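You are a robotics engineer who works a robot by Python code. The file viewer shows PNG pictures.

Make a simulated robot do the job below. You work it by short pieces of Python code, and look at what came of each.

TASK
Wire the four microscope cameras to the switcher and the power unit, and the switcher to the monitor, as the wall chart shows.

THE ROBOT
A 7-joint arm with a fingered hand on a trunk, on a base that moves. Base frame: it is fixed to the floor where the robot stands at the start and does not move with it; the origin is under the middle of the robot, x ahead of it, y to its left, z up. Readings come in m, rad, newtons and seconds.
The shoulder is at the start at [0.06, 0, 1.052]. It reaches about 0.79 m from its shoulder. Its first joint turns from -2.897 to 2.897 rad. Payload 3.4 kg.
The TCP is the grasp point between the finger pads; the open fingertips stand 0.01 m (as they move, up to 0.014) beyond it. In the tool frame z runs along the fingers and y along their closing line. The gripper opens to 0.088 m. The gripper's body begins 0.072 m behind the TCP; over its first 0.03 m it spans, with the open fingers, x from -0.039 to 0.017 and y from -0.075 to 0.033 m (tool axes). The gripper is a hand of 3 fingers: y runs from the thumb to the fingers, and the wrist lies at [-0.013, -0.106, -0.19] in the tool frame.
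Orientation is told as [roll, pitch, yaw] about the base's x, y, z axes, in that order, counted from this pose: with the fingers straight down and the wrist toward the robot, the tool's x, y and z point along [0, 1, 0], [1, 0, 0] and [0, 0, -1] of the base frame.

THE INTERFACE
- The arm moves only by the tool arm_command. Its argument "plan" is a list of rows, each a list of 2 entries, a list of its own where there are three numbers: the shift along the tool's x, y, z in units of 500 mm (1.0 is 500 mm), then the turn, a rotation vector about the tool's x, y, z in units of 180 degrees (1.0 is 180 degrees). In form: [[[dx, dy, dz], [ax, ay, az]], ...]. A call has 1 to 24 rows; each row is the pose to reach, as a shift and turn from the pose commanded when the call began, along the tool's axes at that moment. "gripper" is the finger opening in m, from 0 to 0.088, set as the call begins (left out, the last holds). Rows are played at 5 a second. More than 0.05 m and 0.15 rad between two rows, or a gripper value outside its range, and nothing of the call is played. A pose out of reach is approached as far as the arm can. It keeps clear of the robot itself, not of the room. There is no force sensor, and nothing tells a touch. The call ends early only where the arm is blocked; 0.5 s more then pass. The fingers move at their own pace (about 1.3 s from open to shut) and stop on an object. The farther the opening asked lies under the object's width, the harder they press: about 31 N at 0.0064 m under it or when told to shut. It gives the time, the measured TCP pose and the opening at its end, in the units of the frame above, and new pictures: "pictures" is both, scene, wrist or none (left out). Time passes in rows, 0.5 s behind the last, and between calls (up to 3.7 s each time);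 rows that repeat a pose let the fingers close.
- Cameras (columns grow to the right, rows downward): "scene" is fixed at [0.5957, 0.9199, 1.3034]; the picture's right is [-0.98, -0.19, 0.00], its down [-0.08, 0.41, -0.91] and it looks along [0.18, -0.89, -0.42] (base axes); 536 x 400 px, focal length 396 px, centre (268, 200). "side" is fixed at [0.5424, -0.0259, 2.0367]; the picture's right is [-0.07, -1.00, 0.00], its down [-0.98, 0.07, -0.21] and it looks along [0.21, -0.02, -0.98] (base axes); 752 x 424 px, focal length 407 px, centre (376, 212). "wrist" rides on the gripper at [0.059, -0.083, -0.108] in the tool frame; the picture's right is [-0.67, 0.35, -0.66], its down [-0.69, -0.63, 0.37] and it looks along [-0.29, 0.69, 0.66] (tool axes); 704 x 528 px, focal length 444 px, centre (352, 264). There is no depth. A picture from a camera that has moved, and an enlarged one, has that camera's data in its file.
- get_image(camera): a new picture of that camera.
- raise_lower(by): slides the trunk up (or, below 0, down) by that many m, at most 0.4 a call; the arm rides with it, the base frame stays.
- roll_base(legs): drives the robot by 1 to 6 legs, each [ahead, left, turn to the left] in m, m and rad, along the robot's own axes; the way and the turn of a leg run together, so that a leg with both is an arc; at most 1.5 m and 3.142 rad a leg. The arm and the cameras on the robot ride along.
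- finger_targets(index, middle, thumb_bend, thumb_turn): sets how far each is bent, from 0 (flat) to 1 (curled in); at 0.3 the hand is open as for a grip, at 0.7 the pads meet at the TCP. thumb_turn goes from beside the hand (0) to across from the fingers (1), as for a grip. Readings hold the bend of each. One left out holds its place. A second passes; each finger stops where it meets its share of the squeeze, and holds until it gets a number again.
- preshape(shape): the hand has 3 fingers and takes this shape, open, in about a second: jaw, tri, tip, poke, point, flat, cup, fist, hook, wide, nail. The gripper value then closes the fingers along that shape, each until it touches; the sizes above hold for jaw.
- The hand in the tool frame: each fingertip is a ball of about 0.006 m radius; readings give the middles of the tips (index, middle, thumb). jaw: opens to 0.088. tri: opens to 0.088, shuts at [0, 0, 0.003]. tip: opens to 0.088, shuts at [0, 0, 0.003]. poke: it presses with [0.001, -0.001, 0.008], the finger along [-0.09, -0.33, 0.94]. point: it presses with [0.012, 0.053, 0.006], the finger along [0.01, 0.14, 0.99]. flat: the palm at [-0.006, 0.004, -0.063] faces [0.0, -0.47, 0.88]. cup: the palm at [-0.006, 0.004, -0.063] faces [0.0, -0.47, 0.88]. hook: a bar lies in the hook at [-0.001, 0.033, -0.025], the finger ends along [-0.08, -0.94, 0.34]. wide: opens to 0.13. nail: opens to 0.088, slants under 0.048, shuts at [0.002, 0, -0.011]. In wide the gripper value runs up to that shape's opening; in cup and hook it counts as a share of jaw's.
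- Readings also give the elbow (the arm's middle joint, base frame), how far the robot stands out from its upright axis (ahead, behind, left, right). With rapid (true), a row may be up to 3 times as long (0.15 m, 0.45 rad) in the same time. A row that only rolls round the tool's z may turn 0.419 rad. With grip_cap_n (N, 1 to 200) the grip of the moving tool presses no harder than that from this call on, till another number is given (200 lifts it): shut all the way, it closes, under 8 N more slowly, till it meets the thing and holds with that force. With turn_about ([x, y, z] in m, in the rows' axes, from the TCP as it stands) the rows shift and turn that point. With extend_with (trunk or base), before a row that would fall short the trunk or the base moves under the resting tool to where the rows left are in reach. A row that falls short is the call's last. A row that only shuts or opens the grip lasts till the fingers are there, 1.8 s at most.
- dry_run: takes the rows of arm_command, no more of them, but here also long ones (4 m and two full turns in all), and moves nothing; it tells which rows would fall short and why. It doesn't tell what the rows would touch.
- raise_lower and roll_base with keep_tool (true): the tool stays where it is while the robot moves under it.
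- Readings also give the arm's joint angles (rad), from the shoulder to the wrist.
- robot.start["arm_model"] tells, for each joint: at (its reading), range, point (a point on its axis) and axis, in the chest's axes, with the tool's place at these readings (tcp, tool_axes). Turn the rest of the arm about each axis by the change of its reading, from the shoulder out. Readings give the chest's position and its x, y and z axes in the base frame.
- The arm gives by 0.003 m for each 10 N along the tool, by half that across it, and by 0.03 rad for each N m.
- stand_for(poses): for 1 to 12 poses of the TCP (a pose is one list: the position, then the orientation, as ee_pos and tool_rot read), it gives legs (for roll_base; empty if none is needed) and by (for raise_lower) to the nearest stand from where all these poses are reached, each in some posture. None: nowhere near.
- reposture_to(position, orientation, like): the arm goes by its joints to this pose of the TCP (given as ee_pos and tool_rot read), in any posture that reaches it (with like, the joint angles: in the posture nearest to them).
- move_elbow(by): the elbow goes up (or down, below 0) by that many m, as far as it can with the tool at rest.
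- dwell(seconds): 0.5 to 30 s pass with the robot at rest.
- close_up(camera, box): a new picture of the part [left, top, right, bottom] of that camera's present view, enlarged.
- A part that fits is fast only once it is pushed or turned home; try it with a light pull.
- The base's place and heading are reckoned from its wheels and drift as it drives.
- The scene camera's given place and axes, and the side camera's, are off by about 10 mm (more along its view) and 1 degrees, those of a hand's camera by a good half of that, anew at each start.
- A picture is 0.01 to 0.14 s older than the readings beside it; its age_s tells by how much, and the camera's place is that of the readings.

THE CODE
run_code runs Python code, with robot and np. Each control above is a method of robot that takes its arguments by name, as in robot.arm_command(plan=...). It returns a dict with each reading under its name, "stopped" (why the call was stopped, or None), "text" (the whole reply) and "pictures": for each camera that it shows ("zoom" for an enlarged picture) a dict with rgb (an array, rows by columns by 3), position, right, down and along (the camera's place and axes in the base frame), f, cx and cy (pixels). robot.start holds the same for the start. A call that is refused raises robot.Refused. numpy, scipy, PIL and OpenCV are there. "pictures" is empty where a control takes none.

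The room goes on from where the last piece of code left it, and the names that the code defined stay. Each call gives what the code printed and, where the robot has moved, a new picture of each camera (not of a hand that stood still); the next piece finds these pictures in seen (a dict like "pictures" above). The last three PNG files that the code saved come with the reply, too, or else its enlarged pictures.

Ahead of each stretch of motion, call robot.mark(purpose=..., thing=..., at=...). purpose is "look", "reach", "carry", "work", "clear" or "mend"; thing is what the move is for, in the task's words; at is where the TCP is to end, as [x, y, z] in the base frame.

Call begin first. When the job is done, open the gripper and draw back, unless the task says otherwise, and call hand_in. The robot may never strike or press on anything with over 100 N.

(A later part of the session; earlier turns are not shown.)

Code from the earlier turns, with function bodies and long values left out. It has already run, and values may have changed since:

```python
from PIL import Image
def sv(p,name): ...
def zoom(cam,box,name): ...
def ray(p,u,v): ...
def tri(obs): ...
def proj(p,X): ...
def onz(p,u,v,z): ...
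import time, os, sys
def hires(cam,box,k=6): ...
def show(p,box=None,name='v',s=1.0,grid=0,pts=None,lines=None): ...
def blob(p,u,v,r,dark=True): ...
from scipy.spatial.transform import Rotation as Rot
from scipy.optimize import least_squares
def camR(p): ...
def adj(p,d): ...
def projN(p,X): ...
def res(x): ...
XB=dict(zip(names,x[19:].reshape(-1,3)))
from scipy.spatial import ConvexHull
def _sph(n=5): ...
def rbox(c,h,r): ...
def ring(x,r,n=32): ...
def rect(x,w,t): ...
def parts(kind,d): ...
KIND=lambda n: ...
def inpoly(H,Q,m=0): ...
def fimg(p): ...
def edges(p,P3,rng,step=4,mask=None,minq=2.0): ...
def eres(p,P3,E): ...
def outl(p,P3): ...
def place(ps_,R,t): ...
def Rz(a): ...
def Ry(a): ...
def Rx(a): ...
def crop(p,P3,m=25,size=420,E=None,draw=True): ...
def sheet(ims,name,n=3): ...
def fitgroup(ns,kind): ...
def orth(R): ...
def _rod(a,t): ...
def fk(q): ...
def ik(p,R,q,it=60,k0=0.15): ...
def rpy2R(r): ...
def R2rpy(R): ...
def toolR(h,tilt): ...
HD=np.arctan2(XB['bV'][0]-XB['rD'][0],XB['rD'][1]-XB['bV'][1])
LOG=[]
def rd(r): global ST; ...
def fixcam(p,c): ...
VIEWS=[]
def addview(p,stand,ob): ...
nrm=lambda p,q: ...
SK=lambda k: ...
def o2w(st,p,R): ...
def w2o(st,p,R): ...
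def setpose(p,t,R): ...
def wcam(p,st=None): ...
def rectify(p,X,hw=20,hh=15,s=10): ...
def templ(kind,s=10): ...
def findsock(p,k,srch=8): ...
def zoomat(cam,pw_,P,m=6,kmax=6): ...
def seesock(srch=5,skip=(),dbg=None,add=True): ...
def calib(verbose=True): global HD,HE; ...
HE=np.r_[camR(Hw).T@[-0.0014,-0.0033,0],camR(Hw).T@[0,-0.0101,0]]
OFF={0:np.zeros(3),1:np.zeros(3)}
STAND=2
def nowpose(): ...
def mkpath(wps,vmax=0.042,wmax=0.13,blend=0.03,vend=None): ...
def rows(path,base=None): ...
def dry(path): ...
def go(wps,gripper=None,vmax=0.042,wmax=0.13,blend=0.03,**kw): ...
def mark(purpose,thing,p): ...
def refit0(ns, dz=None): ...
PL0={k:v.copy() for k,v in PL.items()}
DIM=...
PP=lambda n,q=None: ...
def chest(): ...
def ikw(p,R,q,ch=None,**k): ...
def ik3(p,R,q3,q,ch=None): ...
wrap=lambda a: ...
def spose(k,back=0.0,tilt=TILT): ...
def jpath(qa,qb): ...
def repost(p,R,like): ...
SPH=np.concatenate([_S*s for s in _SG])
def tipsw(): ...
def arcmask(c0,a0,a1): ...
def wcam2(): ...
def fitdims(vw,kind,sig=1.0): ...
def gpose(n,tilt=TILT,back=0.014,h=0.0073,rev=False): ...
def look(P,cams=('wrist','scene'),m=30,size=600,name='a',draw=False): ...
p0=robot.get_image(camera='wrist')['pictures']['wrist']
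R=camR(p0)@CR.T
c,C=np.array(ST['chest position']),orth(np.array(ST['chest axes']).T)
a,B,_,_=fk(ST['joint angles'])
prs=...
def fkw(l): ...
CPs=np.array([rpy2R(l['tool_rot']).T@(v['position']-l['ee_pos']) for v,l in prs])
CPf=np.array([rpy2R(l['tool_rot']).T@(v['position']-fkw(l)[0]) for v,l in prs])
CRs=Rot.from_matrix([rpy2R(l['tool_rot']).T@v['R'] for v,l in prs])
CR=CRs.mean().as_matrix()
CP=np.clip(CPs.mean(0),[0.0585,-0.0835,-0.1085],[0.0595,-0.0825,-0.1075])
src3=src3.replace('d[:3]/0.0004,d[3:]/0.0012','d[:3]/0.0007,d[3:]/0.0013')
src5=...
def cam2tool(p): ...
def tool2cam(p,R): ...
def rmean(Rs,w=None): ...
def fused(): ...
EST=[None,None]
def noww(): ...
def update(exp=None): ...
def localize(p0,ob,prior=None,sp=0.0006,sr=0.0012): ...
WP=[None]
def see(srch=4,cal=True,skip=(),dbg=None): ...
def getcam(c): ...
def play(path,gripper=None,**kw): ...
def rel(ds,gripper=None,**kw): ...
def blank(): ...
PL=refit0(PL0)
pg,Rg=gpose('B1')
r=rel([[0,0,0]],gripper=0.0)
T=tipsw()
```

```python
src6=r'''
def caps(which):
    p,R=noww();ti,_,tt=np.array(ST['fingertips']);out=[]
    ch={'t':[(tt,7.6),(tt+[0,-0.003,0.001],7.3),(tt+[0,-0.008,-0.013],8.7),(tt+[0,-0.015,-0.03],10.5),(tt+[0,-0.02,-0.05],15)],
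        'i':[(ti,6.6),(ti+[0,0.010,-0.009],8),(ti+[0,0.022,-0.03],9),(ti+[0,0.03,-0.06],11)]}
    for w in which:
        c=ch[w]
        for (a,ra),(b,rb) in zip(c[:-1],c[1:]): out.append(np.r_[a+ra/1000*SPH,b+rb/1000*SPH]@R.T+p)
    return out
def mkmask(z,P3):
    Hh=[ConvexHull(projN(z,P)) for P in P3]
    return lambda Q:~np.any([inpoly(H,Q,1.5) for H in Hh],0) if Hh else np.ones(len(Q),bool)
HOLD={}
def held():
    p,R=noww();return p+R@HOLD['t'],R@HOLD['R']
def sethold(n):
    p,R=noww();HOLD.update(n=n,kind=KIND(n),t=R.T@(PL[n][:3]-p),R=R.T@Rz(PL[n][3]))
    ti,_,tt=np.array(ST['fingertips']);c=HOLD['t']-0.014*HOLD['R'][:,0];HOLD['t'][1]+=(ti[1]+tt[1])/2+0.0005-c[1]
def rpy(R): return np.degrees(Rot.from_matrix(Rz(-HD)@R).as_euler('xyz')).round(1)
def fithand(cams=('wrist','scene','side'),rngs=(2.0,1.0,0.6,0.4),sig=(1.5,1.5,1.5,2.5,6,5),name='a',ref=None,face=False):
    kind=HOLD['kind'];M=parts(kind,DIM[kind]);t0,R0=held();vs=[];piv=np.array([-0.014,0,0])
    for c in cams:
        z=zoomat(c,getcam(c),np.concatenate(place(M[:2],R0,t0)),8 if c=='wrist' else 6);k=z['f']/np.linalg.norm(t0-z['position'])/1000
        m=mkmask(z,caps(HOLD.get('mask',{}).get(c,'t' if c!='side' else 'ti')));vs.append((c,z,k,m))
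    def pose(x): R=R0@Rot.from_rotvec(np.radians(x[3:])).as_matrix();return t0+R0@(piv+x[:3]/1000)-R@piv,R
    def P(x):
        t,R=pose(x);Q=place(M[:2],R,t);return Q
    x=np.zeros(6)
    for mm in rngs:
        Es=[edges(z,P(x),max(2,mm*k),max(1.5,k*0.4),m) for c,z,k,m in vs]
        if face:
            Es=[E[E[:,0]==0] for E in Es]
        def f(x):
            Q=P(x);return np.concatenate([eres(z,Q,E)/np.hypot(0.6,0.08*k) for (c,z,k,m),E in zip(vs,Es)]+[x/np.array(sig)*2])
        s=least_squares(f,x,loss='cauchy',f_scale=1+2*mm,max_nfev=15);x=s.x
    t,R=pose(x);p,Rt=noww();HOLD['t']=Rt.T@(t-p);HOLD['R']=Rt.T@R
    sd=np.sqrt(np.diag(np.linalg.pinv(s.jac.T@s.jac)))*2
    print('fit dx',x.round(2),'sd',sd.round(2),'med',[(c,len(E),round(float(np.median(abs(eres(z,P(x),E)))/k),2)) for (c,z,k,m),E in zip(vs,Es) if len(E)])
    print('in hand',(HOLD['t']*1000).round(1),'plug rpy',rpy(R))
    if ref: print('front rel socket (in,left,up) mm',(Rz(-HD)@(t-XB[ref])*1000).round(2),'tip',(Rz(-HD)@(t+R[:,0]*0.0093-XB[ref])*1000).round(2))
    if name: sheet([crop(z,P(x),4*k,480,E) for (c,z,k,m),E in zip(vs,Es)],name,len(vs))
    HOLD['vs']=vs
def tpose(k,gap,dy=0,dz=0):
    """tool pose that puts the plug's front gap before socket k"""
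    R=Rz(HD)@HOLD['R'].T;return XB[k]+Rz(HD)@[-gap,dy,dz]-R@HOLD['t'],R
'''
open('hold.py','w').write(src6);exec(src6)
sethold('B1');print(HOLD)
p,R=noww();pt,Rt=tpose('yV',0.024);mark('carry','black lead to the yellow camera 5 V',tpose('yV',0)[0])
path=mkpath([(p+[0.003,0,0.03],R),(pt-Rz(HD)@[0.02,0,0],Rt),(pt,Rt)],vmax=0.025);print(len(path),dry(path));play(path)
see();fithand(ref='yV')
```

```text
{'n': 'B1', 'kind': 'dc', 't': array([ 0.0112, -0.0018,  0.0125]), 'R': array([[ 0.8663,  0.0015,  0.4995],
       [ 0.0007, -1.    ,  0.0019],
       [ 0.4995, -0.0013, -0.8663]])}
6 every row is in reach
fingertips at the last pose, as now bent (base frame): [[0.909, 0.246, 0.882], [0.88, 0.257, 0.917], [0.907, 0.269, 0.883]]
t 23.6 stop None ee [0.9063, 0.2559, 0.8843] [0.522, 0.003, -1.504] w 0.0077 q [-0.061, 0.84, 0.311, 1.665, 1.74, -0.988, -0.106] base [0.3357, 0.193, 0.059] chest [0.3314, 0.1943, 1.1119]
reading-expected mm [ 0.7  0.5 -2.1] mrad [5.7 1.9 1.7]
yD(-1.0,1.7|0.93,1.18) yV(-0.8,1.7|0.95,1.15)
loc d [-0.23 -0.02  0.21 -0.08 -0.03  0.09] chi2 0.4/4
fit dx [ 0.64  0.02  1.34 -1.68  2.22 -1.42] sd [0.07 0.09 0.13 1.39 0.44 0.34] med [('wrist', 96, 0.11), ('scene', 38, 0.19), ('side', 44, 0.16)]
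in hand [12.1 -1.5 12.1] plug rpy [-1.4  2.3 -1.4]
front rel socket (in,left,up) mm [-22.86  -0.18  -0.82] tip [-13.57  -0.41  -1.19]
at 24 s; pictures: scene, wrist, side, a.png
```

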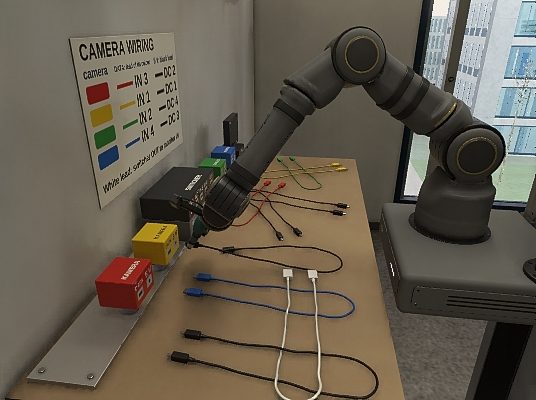

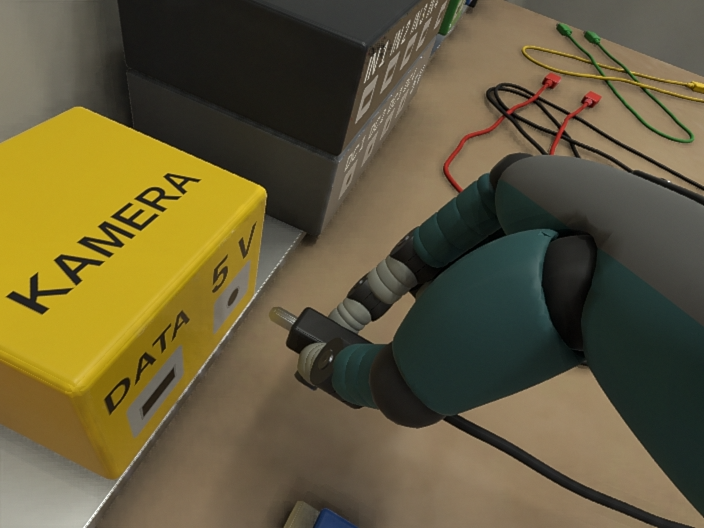

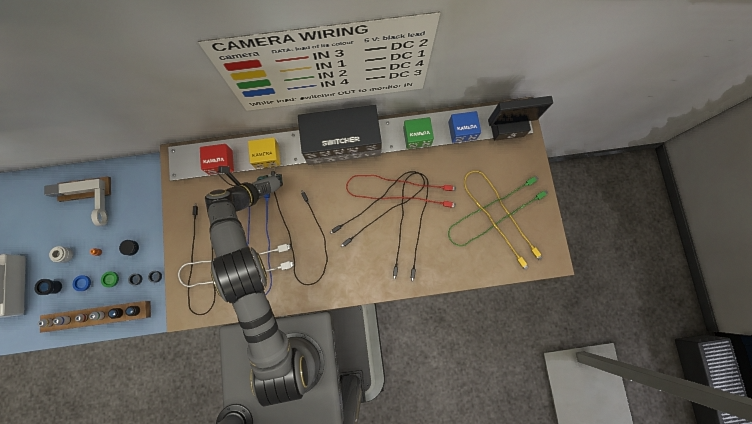

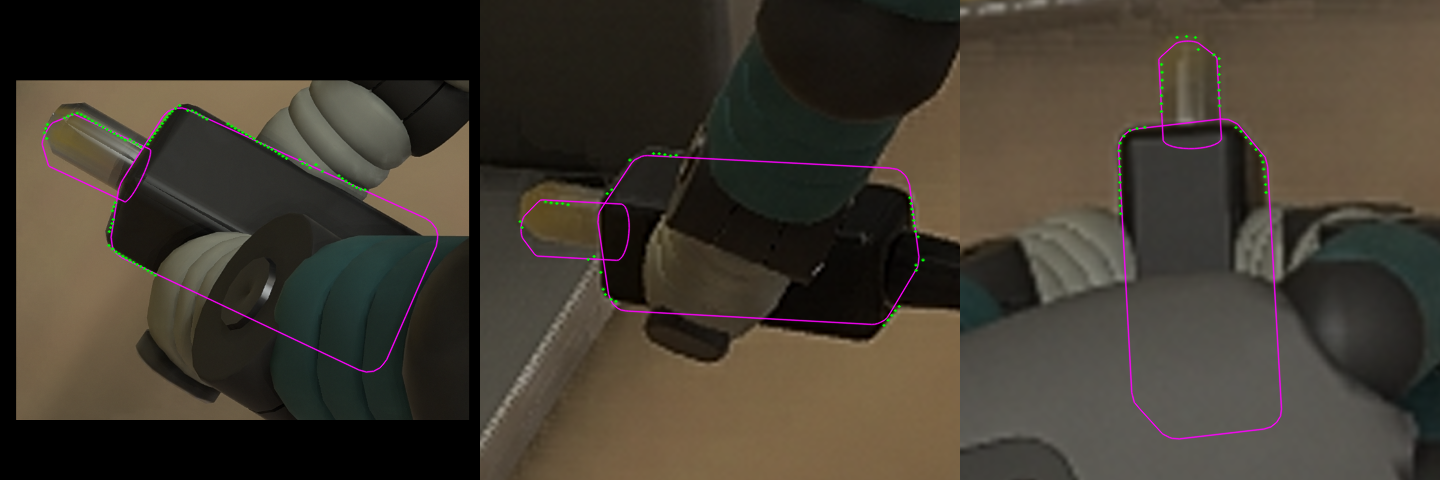

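```python
src7=r'''
def fitcore(vs,M,t0,R0,starts,rngs,sig,flat=False,bodyonly=False):
    piv=np.array([-0.014,0,0]);Mc=[M[0][::3]]+M[1:]
    def pose(x): R=R0@Rot.from_rotvec(np.radians(x[3:])).as_matrix();return t0+R0@(piv+x[:3]/1000)-R@piv,R
    def P(x): t,R=pose(x);return place(M,R,t)
    def ed(x,mm):
        Q=P(x);Es=[edges(z,Q,max(2,mm*k),max(1.5,k*0.4),m) for c,z,k,m in vs]
        return [E[E[:,0]==0] for E in Es] if bodyonly else Es
    def solve(x,rs):
        for mm in rs:
            Es=ed(x,mm)
            def f(x):
                Q=P(x);return np.concatenate([eres(z,Q,E)/np.hypot(0.6,0.08*k) for (c,z,k,m),E in zip(vs,Es)]+[x/np.array(sig)*2])
            s=least_squares(f,x,loss='cauchy',f_scale=1+2*mm,max_nfev=8);x=s.x
        Es=ed(x,0.45);sc=sum((np.exp(-0.5*(eres(z,P(x),E)/np.hypot(0.7,0.1*k))**2)*np.sqrt(np.minimum(E[:,5],25))).sum() for (c,z,k,m),E in zip(vs,Es))
        return sc,x,Es,s
    out=sorted([solve(np.array(x,float),rngs) for x in starts],key=lambda a:-a[0])
    print('scores',[(int(o[0]),o[1][3:].round(0).tolist()) for o in out[:5]])
    sc,x,Es,s=solve(out[0][1],(0.5,0.4,0.35));sd=np.sqrt(np.diag(np.linalg.pinv(s.jac.T@s.jac)))*2
    print('fit dx',x.round(2),'sd',sd.round(2),'med',[(c,len(E),round(float(np.median(abs(eres(z,P(x),E)))/k),2)) for (c,z,k,m),E in zip(vs,Es) if len(E)])
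    return (*pose(x),P(x),Es)
def fithand(cams=('wrist','scene','side'),rngs=(1.5,1.0,0.6),sig=(1.5,1.5,1.5,3,15,5),name='a',ref=None,face=False,pit=(-18,-12,-6,0,6),reuse=False,starts=None):
    kind=HOLD['kind'];M=parts(kind,DIM[kind]);t0,R0=held();vs=[]
    for c in ([] if reuse else cams):
        z=zoomat(c,getcam(c),np.concatenate(place(M[:2],R0,t0)),12 if c=='wrist' else 6);k=z['f']/np.linalg.norm(t0-z['position'])/1000
        m=mkmask(z,caps(HOLD.get('mask',{}).get(c,'t' if c!='side' else 'ti'))+([palm()] if c=='side' else []));vs.append((c,z,k,m))
    if reuse: vs=[v for v in HOLD['vs'] if v[0] in cams]
    else: HOLD['vs']=vs
    t,R,Q,Es=fitcore(vs,M if not face else M[:1]+M[2:],t0,R0,starts or [[0,0,0,0,a,0] for a in pit],rngs,sig)
    p,Rt=noww();HOLD['t']=Rt.T@(t-p);HOLD['R']=Rt.T@R
    print('in hand',(HOLD['t']*1000).round(1),'plug rpy',rpy(R))
    if ref: print('front rel socket (in,left,up) mm',(Rz(-HD)@(t-XB[ref])*1000).round(2),'tip',(Rz(-HD)@(t+R[:,0]*0.0093-XB[ref])*1000).round(2))
    if name: sheet([crop(z,place(M[:2],R,t),4*k,480,E) for (c,z,k,m),E in zip(vs,Es)],name,len(vs))
def palm():
    p,R=noww();return np.array([[x,y,z] for x in(-0.04,0.021) for y,z in((0.035,-0.06),(-0.075,-0.07),(-0.08,-0.13),(0.02,-0.09))])@R.T+p
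'''
open('fit.py','w').write(src7);exec(src7)
t0=time.time();fithand(ref='yV');print(time.time()-t0,ST['fingertips'],ST['width'])
```

```text
scores [(1211, [4.0, -6.0, -2.0]), (1206, [6.0, -6.0, -2.0]), (947, [-10.0, -6.0, -2.0]), (299, [-2.0, 6.0, 1.0]), (285, [0.0, -18.0, -0.0])]
fit dx [ 0.03  0.75 -0.04  6.61 -5.33 -2.84] sd [0.04 0.07 0.09 1.44 0.26 0.25] med [('wrist', 152, 0.07), ('scene', 121, 0.14), ('side', 48, 0.11)]
in hand [12.7 -1.5 11. ] plug rpy [ 5.2 -2.9 -4.5]
front rel socket (in,left,up) mm [-22.85  -0.16   0.4 ] tip [-13.59  -0.88   0.87]
3.7444820404052734 [[0.0006, 0.0078, 0.0029], [-0.0075, -0.0012, -0.0504], [0.0011, -0.0122, 0.0021]] 0.0077
at 24 s; pictures: a.png
```

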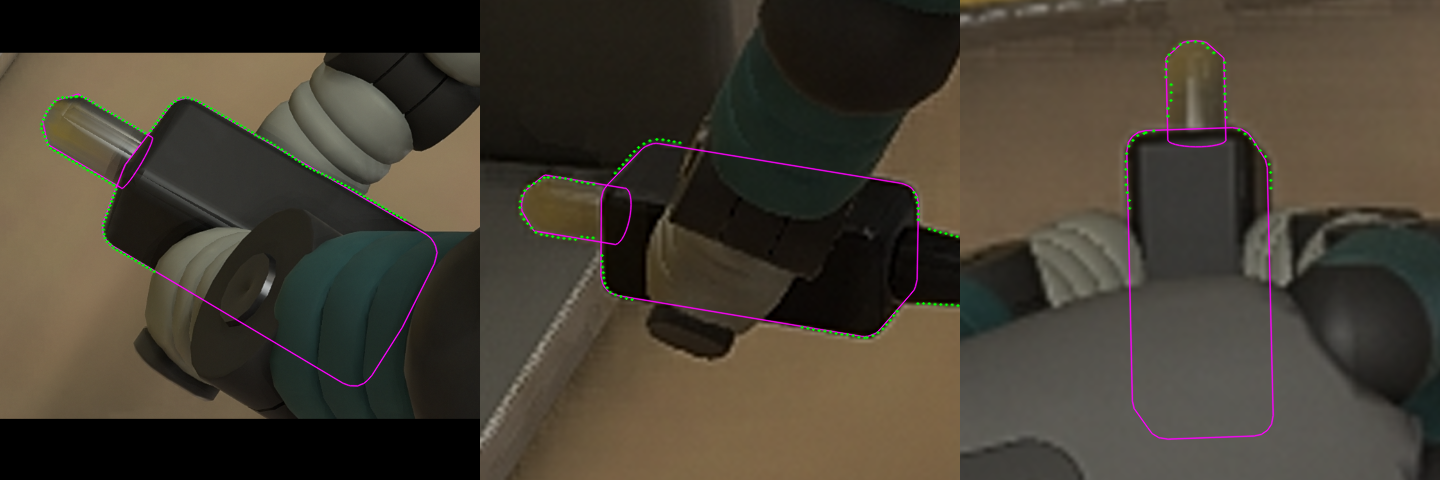

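```python
pt,Rt=tpose('yV',0.0125);go([(pt,Rt)],vmax=0.01,wmax=0.06)
see(cal=False);fithand(ref='yV',pit=(-3,0,3))
```

```text
t 25.3 stop None ee [0.9159, 0.2557, 0.8842] [0.467, -0.084, -1.432] w 0.0088 q [-0.082, 0.88, 0.3, 1.599, 1.726, -1.035, -0.232] base [0.3357, 0.193, 0.059] chest [0.3314, 0.1943, 1.1119]
reading-expected mm [-0.6 -0.2 -0.6] mrad [-0.1 -2.4 -5.4]
yD(-0.6,0.6|0.96,1.14) yV(-1.0,0.4|0.91,1.12)
loc d [-0.23  0.41  0.48 -0.02 -0.05 -0.49] chi2 2.5/4
scores [(1102, [-1.0, -1.0, 1.0]), (1085, [-2.0, -1.0, 1.0]), (1051, [-0.0, -0.0, 0.0])]
fit dx [-0.14 -0.09  0.13 -0.94 -0.59  0.67] sd [0.04 0.11 0.11 1.53 0.29 0.3 ] med [('wrist', 148, 0.05), ('scene', 118, 0.12), ('side', 29, 0.13)]
in hand [12.7 -1.6 10.7] plug rpy [-0.9 -0.7  0.5]
front rel socket (in,left,up) mm [-13.06   0.36   0.56] tip [-3.76  0.43  0.67]
at 26 s; pictures: scene, wrist, side, a.png
```

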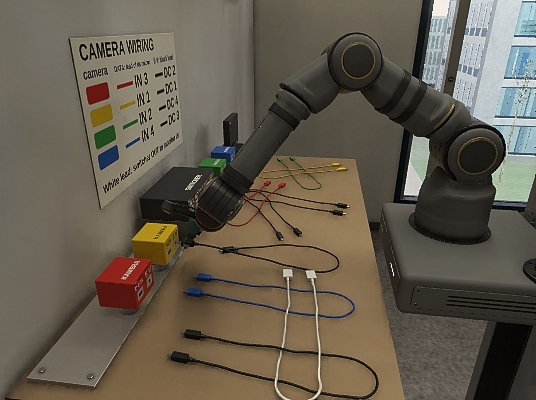

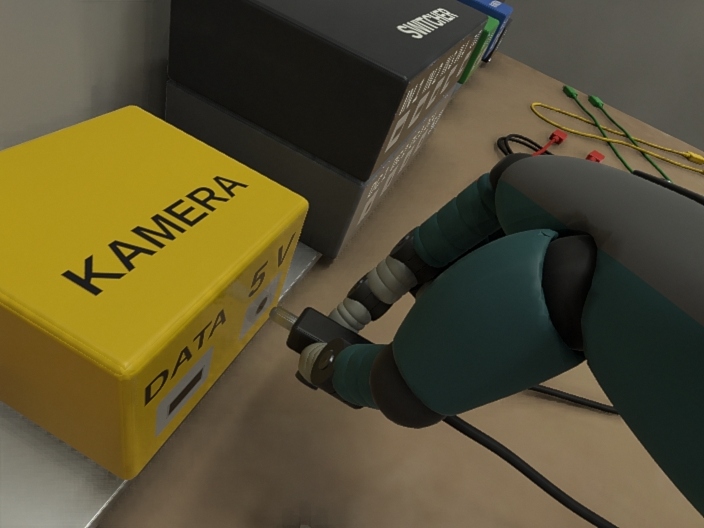

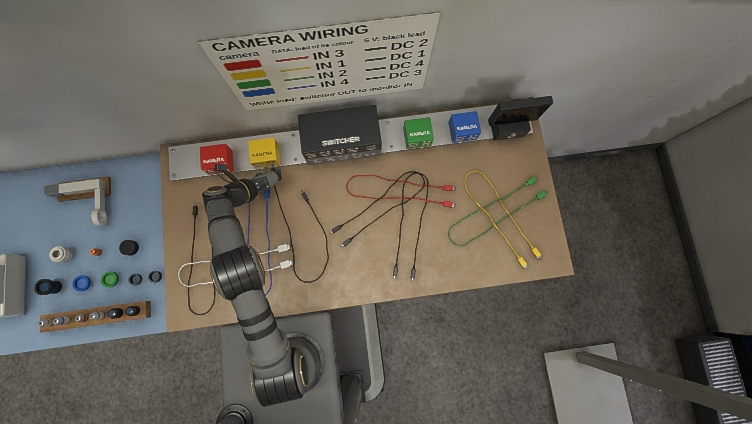

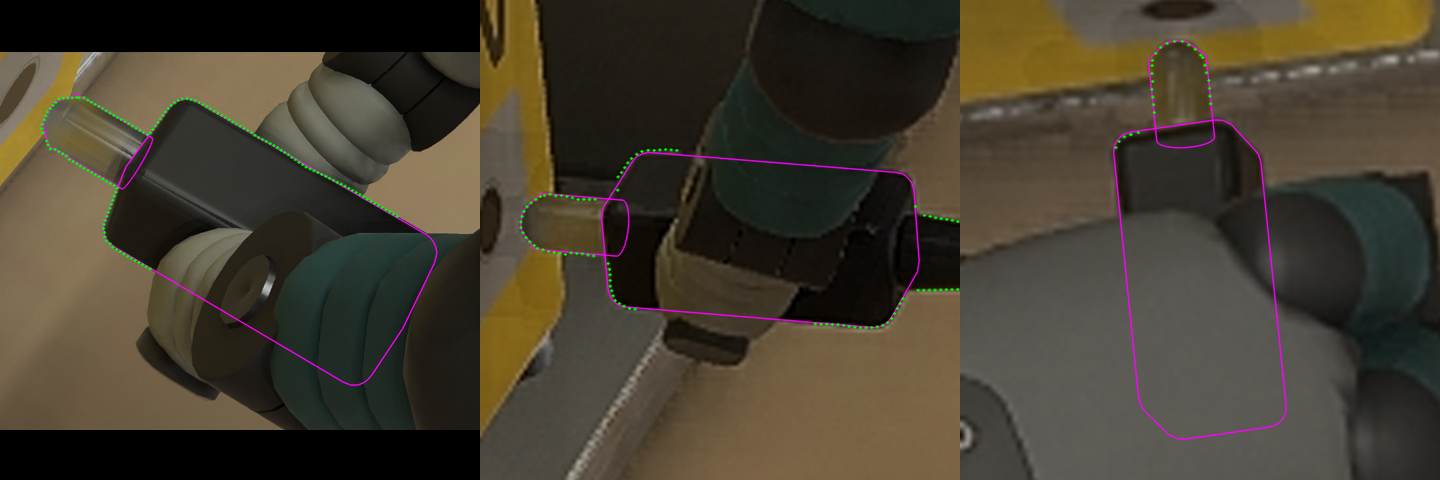

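```python
src8=r'''
CMD=[None,None]
def cplay(path,gripper=None,**kw):
    """rows from the commanded pose (for use in contact)"""
    a=dict(plan=rows(path,(CMD[0],CMD[1])),**kw)
    if gripper is not None: a['gripper']=gripper
    r=rd(robot.arm_command(**a));CMD[0],CMD[1]=path[-1][0].copy(),path[-1][1].copy();p,R=fused();EST[0],EST[1]=p,R
    print('reading-cmd mm',(Rz(-HD)@(p-CMD[0])*1000).round(1),'mrad',(Rz(-HD)@Rot.from_matrix(R@CMD[1].T).as_rotvec()*1000).round(1),'tips',r['fingertips'][0],r['fingertips'][2])
    if r['stopped']: print(r['text'])
    return r
def insert(k,over=0.003,gaps=(0.0115,0.009,0.007,0.0045,0.002)):
    CMD[0],CMD[1]=noww();g=list(gaps)+[-over/2+0.0005,-over,-over];return cplay([tpose(k,a) for a in g])
def cshift(ds,gripper=None,**kw): return cplay([(CMD[0]+Rz(HD)@np.array(d)/1000,CMD[1]) for d in ds],gripper,**kw)
def gap(k,name='a',cams=('wrist','scene','side')):
    """pose of the plug at socket k from the fixed cameras and the hand camera"""
    kind=SK(k);M=parts(kind,DIM[kind]);M=[M[0]];t0,R0=XB[k]-Rz(HD)@[0.0005,0,0],Rz(HD);vs=[]
    for c in cams:
        z=zoomat(c,getcam(c),np.concatenate(place(M,R0,t0)),14 if c=='wrist' else 6);kk=z['f']/np.linalg.norm(t0-z['position'])/1000
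        m=mkmask(z,caps(HOLD.get('mask',{}).get(c,'t' if c!='side' else 'ti'))+([palm()] if c=='side' else []));vs.append((c,z,kk,m))
    t,R,Q,Es=fitcore(vs,M,t0,R0,[[a,0,0,0,0,0] for a in(0,-1.5,-3,-5,-7,-9)],(1.0,0.6),(6,0.5,0.5,5,3,3))
    g=(Rz(-HD)@(t-XB[k])*1000).round(2);print('GAP',k,g,'rpy',rpy(R))
    if name: sheet([crop(z,Q,7*kk,440,E) for (c,z,kk,m),E in zip(vs,Es)],name,len(vs))
    return g
'''
open('ins.py','w').write(src8);exec(src8)
mark('work','black lead into the yellow camera 5 V',tpose('yV',0)[0])
insert('yV',0.003);gap('yV')
```

```text
t 27.6 stop None ee [0.9294, 0.2557, 0.8846] [0.444, -0.072, -1.445] w 0.0062 q [-0.068, 0.92, 0.312, 1.506, 1.768, -1.047, -0.314] base [0.3355, 0.193, 0.059] chest [0.3295, 0.1943, 1.1117]
reading-cmd mm [-3.7 -1.5  0.9] mrad [-5.6  9.6 -6.3] tips [0.0006, 0.0078, 0.0029] [-0.0015, -0.0099, 0.0008]
scores [(212, [-0.0, 0.0, -0.0]), (163, [0.0, 0.0, -0.0]), (151, [-0.0, 0.0, -0.0]), (135, [-0.0, -0.0, 0.0]), (128, [0.0, -0.0, -0.0])]
fit dx [-4.95  0.44  0.19 -0.01  0.08 -0.01] sd [0.16 0.44 0.39 3.19 1.37 1.05] med [('wrist', 42, 0.05), ('scene', 43, 0.19)]
GAP yV [-5.45  0.44  0.17] rpy [-0.   0.1 -0. ]
at 28 s; pictures: scene, wrist, side, a.png
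```

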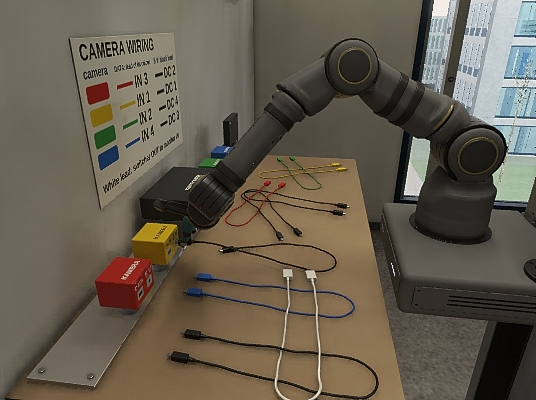

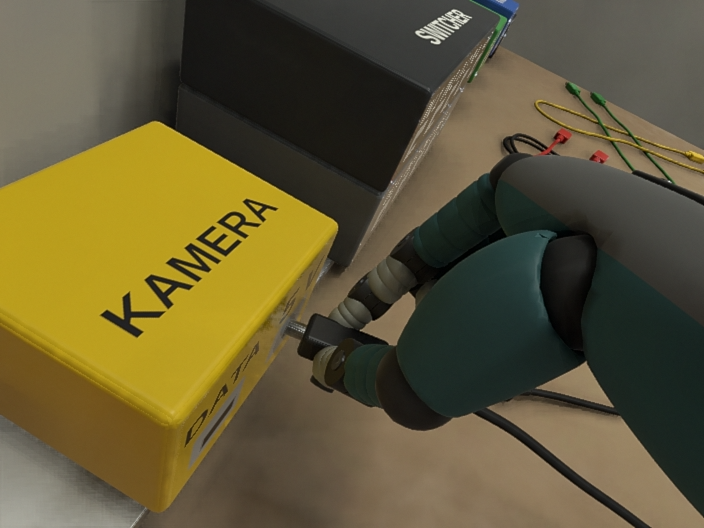

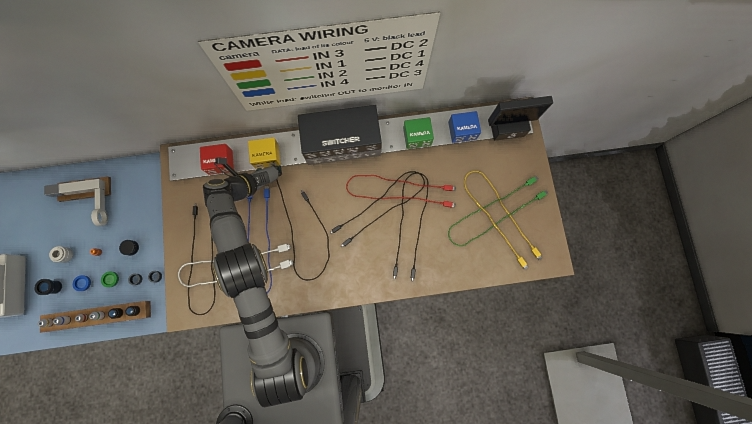

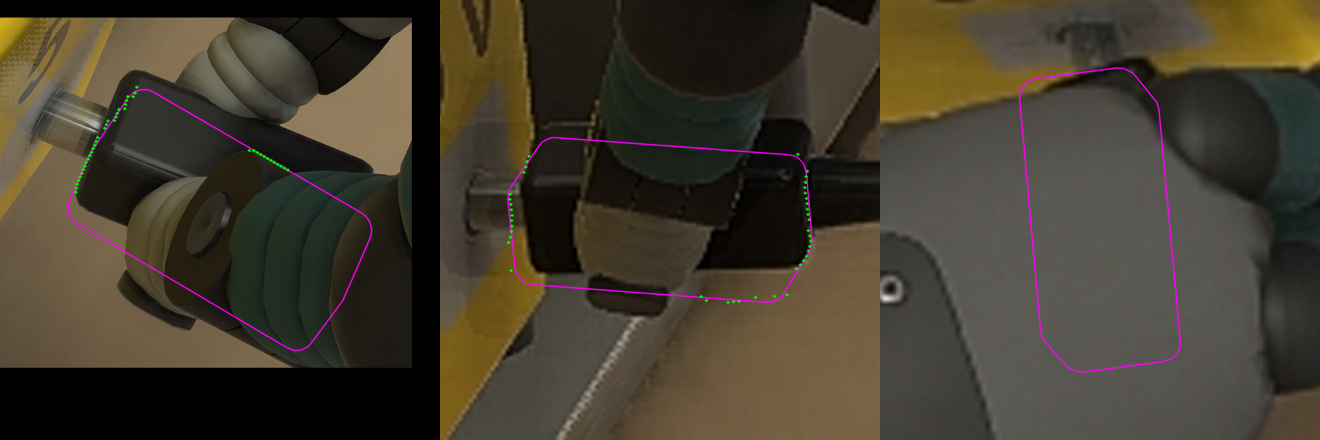

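```python
def gap(k,name='a',cams=('wrist','scene','side'),gs=(0,-2.5,-5.5),reuse=False):
    kind=SK(k);M=parts(kind,DIM[kind]);M=[M[0]];t0,R0=XB[k]-Rz(HD)@[0.0005,0,0],Rz(HD);vs=[]
    for c in cams:
        z=zoomat(c,getcam(c),np.concatenate(place(M,R0,t0)),16 if c=='wrist' else 6);kk=z['f']/np.linalg.norm(t0-z['position'])/1000
        m=mkmask(z,caps(HOLD.get('mask',{}).get(c,'t' if c!='side' else 'ti'))+([palm()] if c=='side' else []));vs.append((c,z,kk,m))
    st=[[g,-np.radians(y)*(16-g),np.radians(p)*(16-g),0,p,y] for g in gs for p,y in((0,0),(5,0),(0,5),(5,5),(-5,0),(0,-5))]
    t,R,Q,Es=fitcore(vs,M,t0,R0,st,(1.2,0.7),(6,3,3,5,8,8))
    g=(Rz(-HD)@(t-XB[k])*1000).round(2);print('GAP',k,g,'rpy',rpy(R));HOLD['g']=(t,R)
    if name: sheet([crop(z,Q,7*kk,440,E) for (c,z,kk,m),E in zip(vs,Es)],name,len(vs))
    return g
gap('yV');p,R=noww();t,Rp=HOLD['g'];print('in hand now',R.T@(t-p)*1000,HOLD['t']*1000,ST['bend'],LOG[-2]['bend'])
```

```text
scores [(314, [1.0, 4.0, 6.0]), (293, [2.0, 4.0, 1.0]), (290, [0.0, -1.0, 5.0]), (267, [-4.0, 7.0, 4.0]), (255, [5.0, 6.0, -1.0])]
fit dx [-3.88 -3.58  0.18  5.86  1.57  8.91] sd [0.07 0.2  0.24 2.86 0.58 0.46] med [('wrist', 103, 0.07), ('scene', 39, 0.06)]
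GAP yV [-4.55 -1.4  -0.09] rpy [6.  1.1 9. ]
in hand now [ 8.9705 -2.1246  9.8369] [12.7323 -1.5813 10.7175] [0.69, 1.0, 0.65, 1.0] [0.7, 1.0, 0.64, 1.0]
at 28 s; pictures: a.png
```

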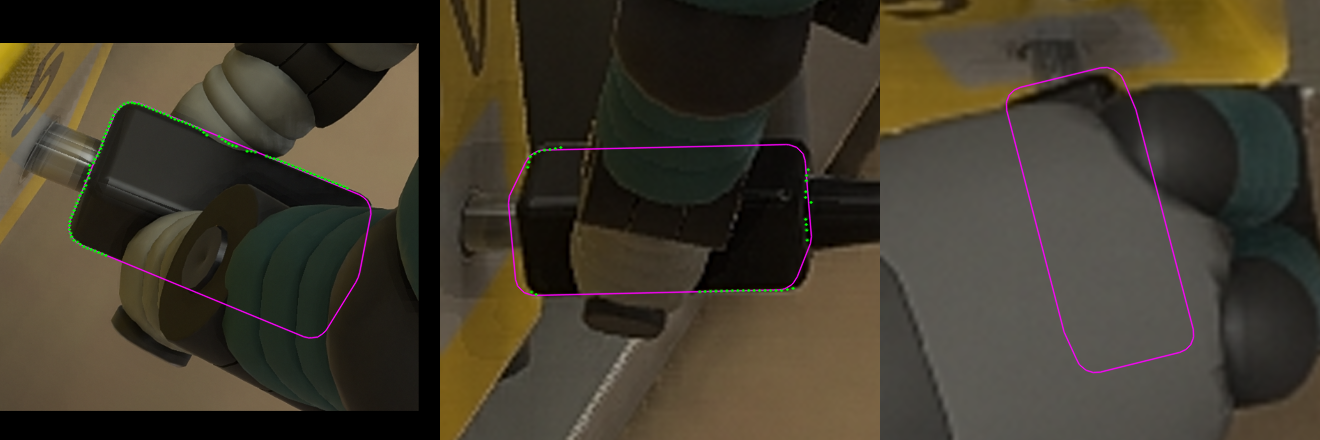

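```python
def cadj(dxyz,drpy,n=4,hold=1):
    """shift (mm, socket axes) and turn (deg) the commanded pose about the plug's middle"""
    c=CMD[0]+CMD[1]@(HOLD['t']-0.014*HOLD['R'][:,0]);path=[]
    for s in list(np.arange(1,n+1)/n)+[1]*hold:
        Q=Rot.from_rotvec(Rz(HD)@np.radians(drpy)*s).as_matrix();path.append((c+Q@(CMD[0]-c)+Rz(HD)@np.array(dxyz)/1000*s,Q@CMD[1]))
    return cplay(path)
cadj([0.5,3.3,0],[0,0,-6]);gap('yV')
```

```text
t 29.1 stop None ee [0.9276, 0.2569, 0.887] [0.447, -0.069, -1.548] w 0.0062 q [-0.093, 0.972, 0.321, 1.412, 1.836, -1.14, -0.304] base [0.3357, 0.193, 0.059] chest [0.3298, 0.1942, 1.1117]
reading-cmd mm [-4.4 -2.9  0.7] mrad [-3.1  8.  -5.8] tips [0.0011, 0.0081, 0.003] [-0.0011, -0.0099, 0.0013]
scores [(511, [0.0, -1.0, 0.0]), (296, [-4.0, -1.0, 2.0]), (262, [-0.0, 0.0, 5.0]), (252, [4.0, -1.0, 1.0]), (235, [-13.0, -1.0, 9.0])]
fit dx [-3.58 -0.86  0.35 -3.33 -1.05  1.42] sd [0.05 0.17 0.2  2.29 0.68 0.52] med [('wrist', 94, 0.11), ('scene', 60, 0.2)]
GAP yV [-4.09 -0.51  0.6 ] rpy [-3.3 -1.   1.5]
at 29 s; pictures: scene, wrist, side, a.png
```

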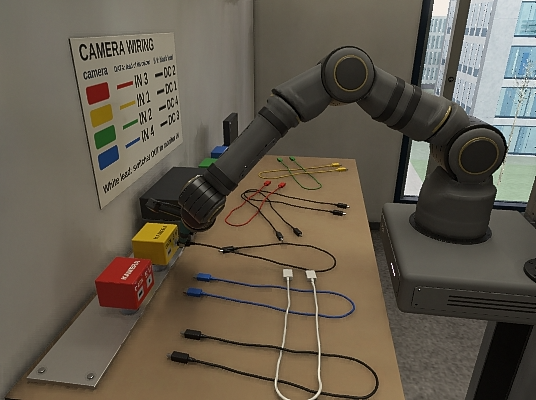

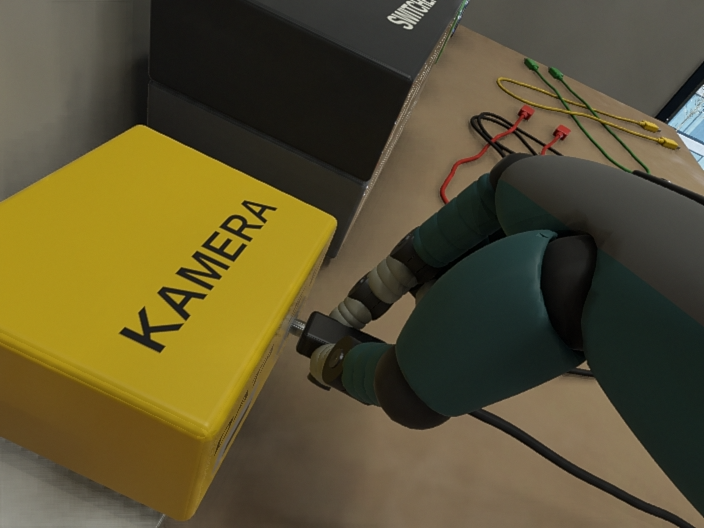

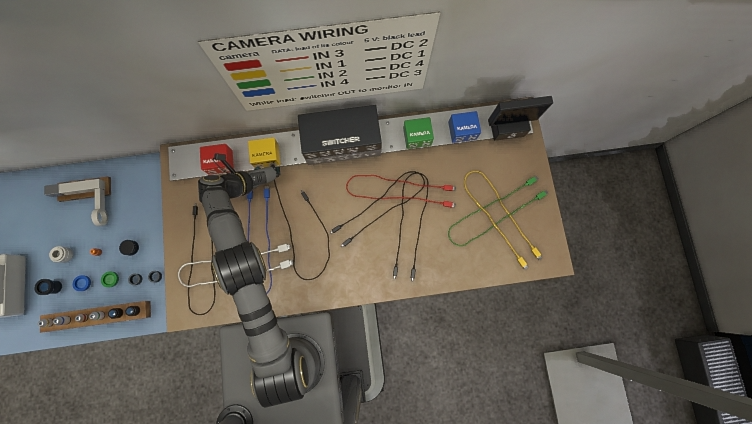

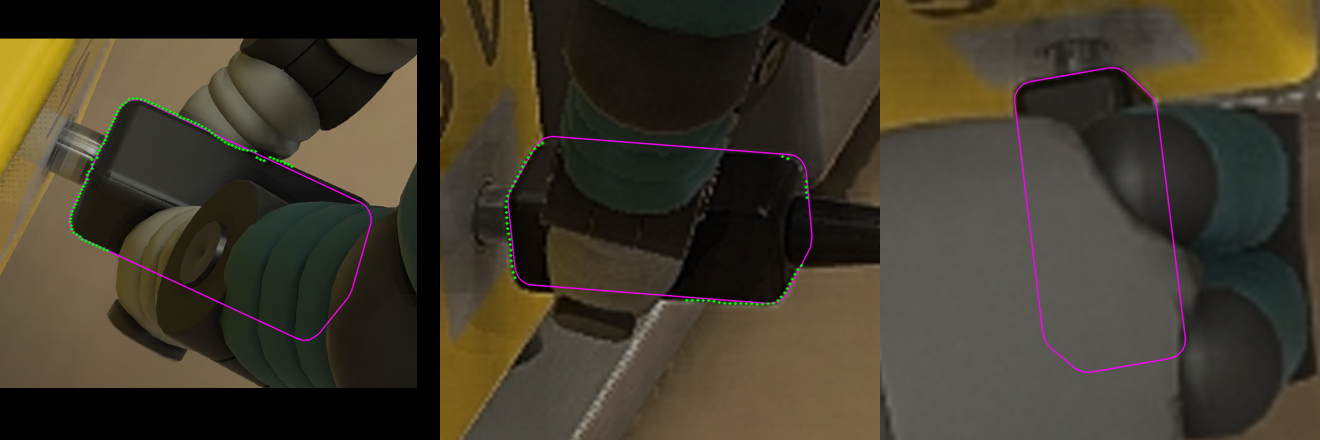

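```python
cadj([3,1.0,-0.3],[0,0,-2],n=3);gap('yV',gs=(0,-2,-4));p,R=noww();t,Rp=HOLD['g'];print('in hand now',R.T@(t-p)*1000,ST['bend'])
```

```text
t 30.2 stop None ee [0.932, 0.2593, 0.8849] [0.446, -0.074, -1.58] w 0.0062 q [-0.103, 1.0, 0.323, 1.358, 1.857, -1.175, -0.311] base [0.3356, 0.193, 0.059] chest [0.3297, 0.1942, 1.1117]
reading-cmd mm [-3.9 -2.1  0.9] mrad [-6.1  8.7 -3.4] tips [0.0011, 0.0081, 0.003] [0.0017, -0.0099, 0.0013]
scores [(451, [1.0, -0.0, -6.0]), (403, [6.0, -5.0, -0.0]), (389, [2.0, -0.0, -1.0]), (288, [2.0, 1.0, -5.0]), (250, [-2.0, -1.0, 1.0])]
fit dx [ 0.38  1.73  0.54  2.83  0.18 -7.35] sd [0.04 0.19 0.2  2.15 0.61 0.59] med [('wrist', 81, 0.08), ('scene', 54, 0.17)]
GAP yV [-0.24 -0.06  0.45] rpy [ 2.8  0.4 -7.3]
in hand now [10.3334 -1.1     9.5896] [0.69, 1.0, 0.65, 1.0]
at 30 s; pictures: scene, wrist, side, a.png
```

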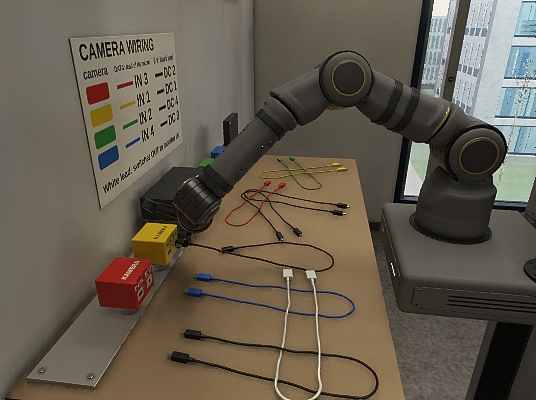

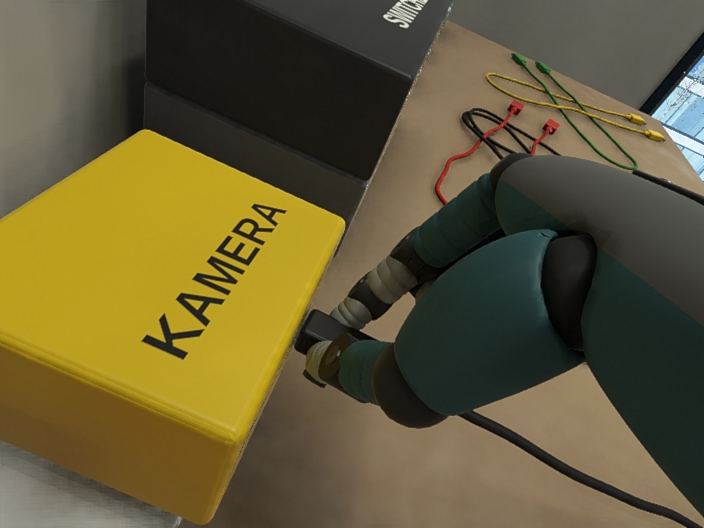

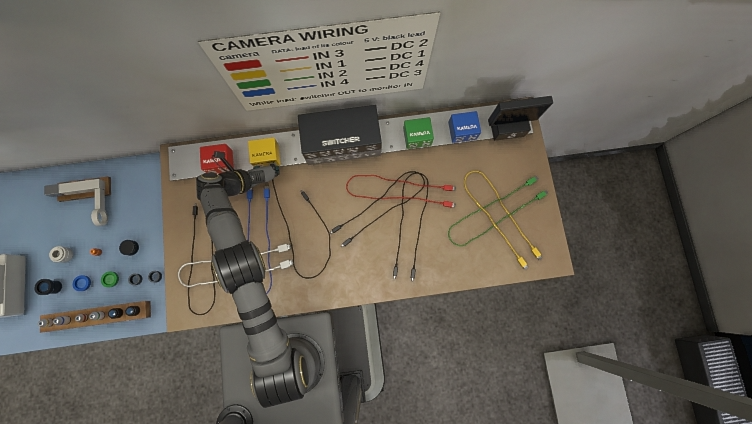

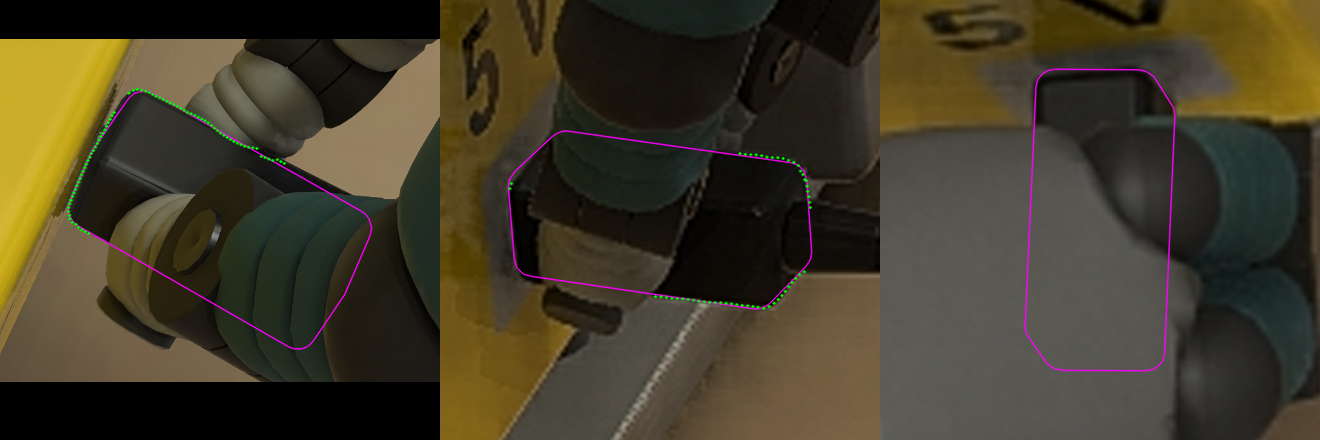

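```python
cadj([-6.3,-3.6,0.4],[0,0,5],n=3);gap('yV',gs=(0,-2));p,R=noww();t,Rp=HOLD['g'];print('in hand now',R.T@(t-p)*1000,ST['bend'])
```

```text
t 31.6 stop None ee [0.9295, 0.2581, 0.8852] [0.449, -0.071, -1.49] w 0.0063 q [-0.082, 0.942, 0.316, 1.468, 1.796, -1.087, -0.3] base [0.3358, 0.193, 0.059] chest [0.3306, 0.1952, 1.1123]
reading-cmd mm [0.1 0.7 0.3] mrad [-3.8  5.1  0.3] tips [0.001, 0.0068, 0.003] [0.0027, -0.0112, 0.0022]
scores [(503, [3.0, 1.0, -7.0]), (443, [-2.0, -0.0, -0.0]), (347, [4.0, -8.0, 5.0]), (284, [-2.0, 4.0, -0.0]), (229, [2.0, 8.0, 2.0])]
fit dx [ 0.45  1.22  0.26  5.54  1.48 -8.09] sd [0.07 0.21 0.22 1.9  0.56 0.55] med [('wrist', 80, 0.1), ('scene', 63, 0.12)]
GAP yV [-0.2  -0.73 -0.19] rpy [ 5.4  1.9 -8. ]
in hand now [12.0101 -0.2237 11.0255] [0.7, 1.0, 0.64, 1.0]
at 32 s; pictures: scene, wrist, side, a.png
```

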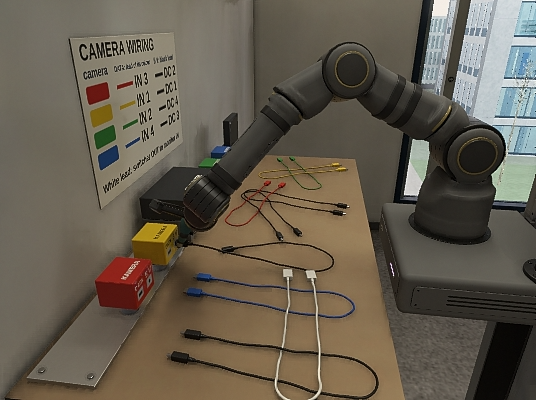

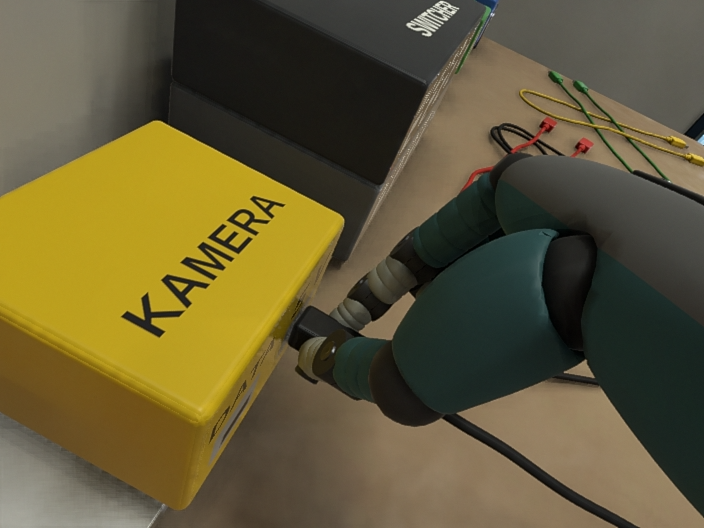

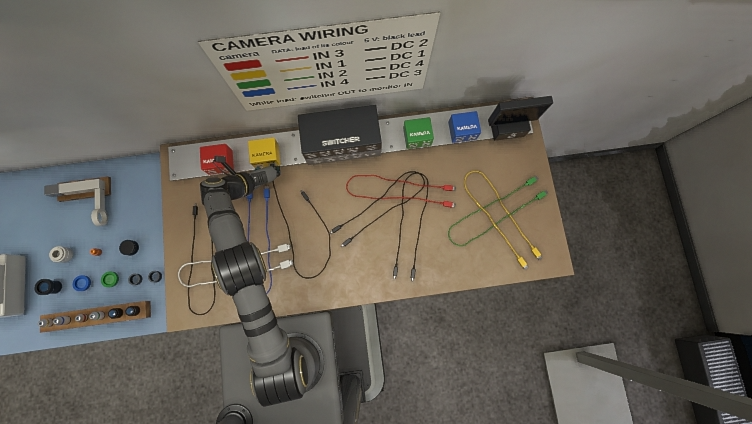

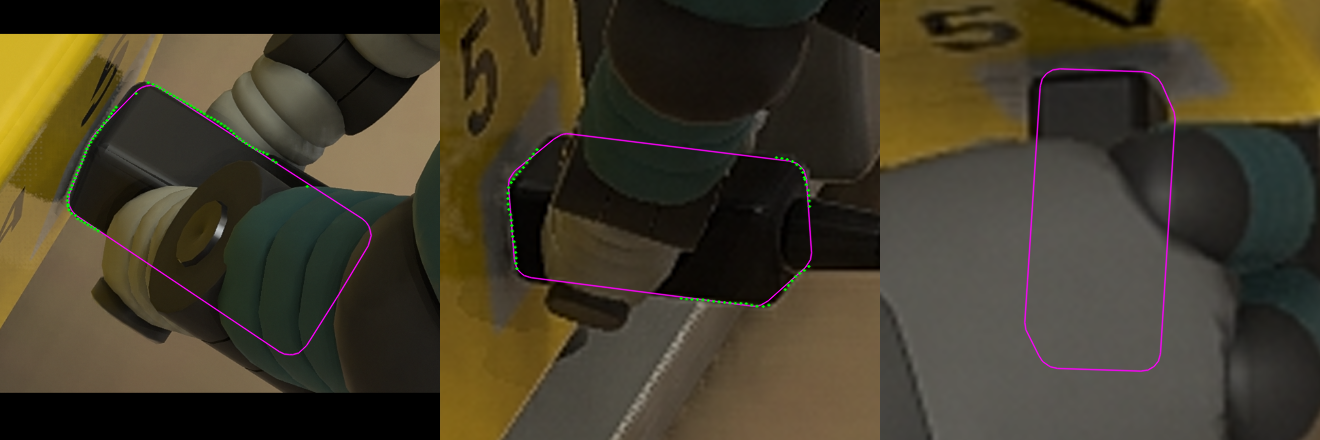

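```python
def palm():
    p,R=noww();return np.array([[x,y,z] for x in(-0.035,0.017) for y,z in((0.03,-0.066),(-0.06,-0.085),(-0.08,-0.13),(0.01,-0.095))])@R.T+p
cadj([-2,-0.5,0],[0,0,2],n=2,hold=0);gap('yV',gs=(0,-2));p,R=noww();t,Rp=HOLD['g'];print('in hand now',R.T@(t-p)*1000,ST['bend'])
```

```text
t 32.5 stop None ee [0.9291, 0.2583, 0.8854] [0.45, -0.072, -1.453] w 0.0062 q [-0.075, 0.922, 0.312, 1.504, 1.77, -1.056, -0.298] base [0.3357, 0.193, 0.059] chest [0.3311, 0.1953, 1.1123]
reading-cmd mm [1.5 0.9 0.4] mrad [-4.7  3.7  2.1] tips [0.001, 0.0068, 0.003] [0.0038, -0.0107, 0.0021]
scores [(700, [0.0, 0.0, -1.0]), (529, [1.0, 3.0, 0.0]), (422, [-3.0, 2.0, 3.0]), (408, [2.0, 0.0, -7.0]), (321, [-2.0, -6.0, 3.0])]
fit dx [ 0.41  0.6   0.47  1.68  0.97 -1.83] sd [0.05 0.12 0.13 1.31 0.45 0.41] med [('wrist', 90, 0.05), ('scene', 71, 0.13), ('side', 26, 0.07)]
GAP yV [-0.1   0.16  0.23] rpy [ 1.7  1.  -1.8]
in hand now [12.775  -0.8616 10.9944] [0.7, 1.0, 0.64, 1.0]
at 33 s; pictures: scene, wrist, side, a.png
```

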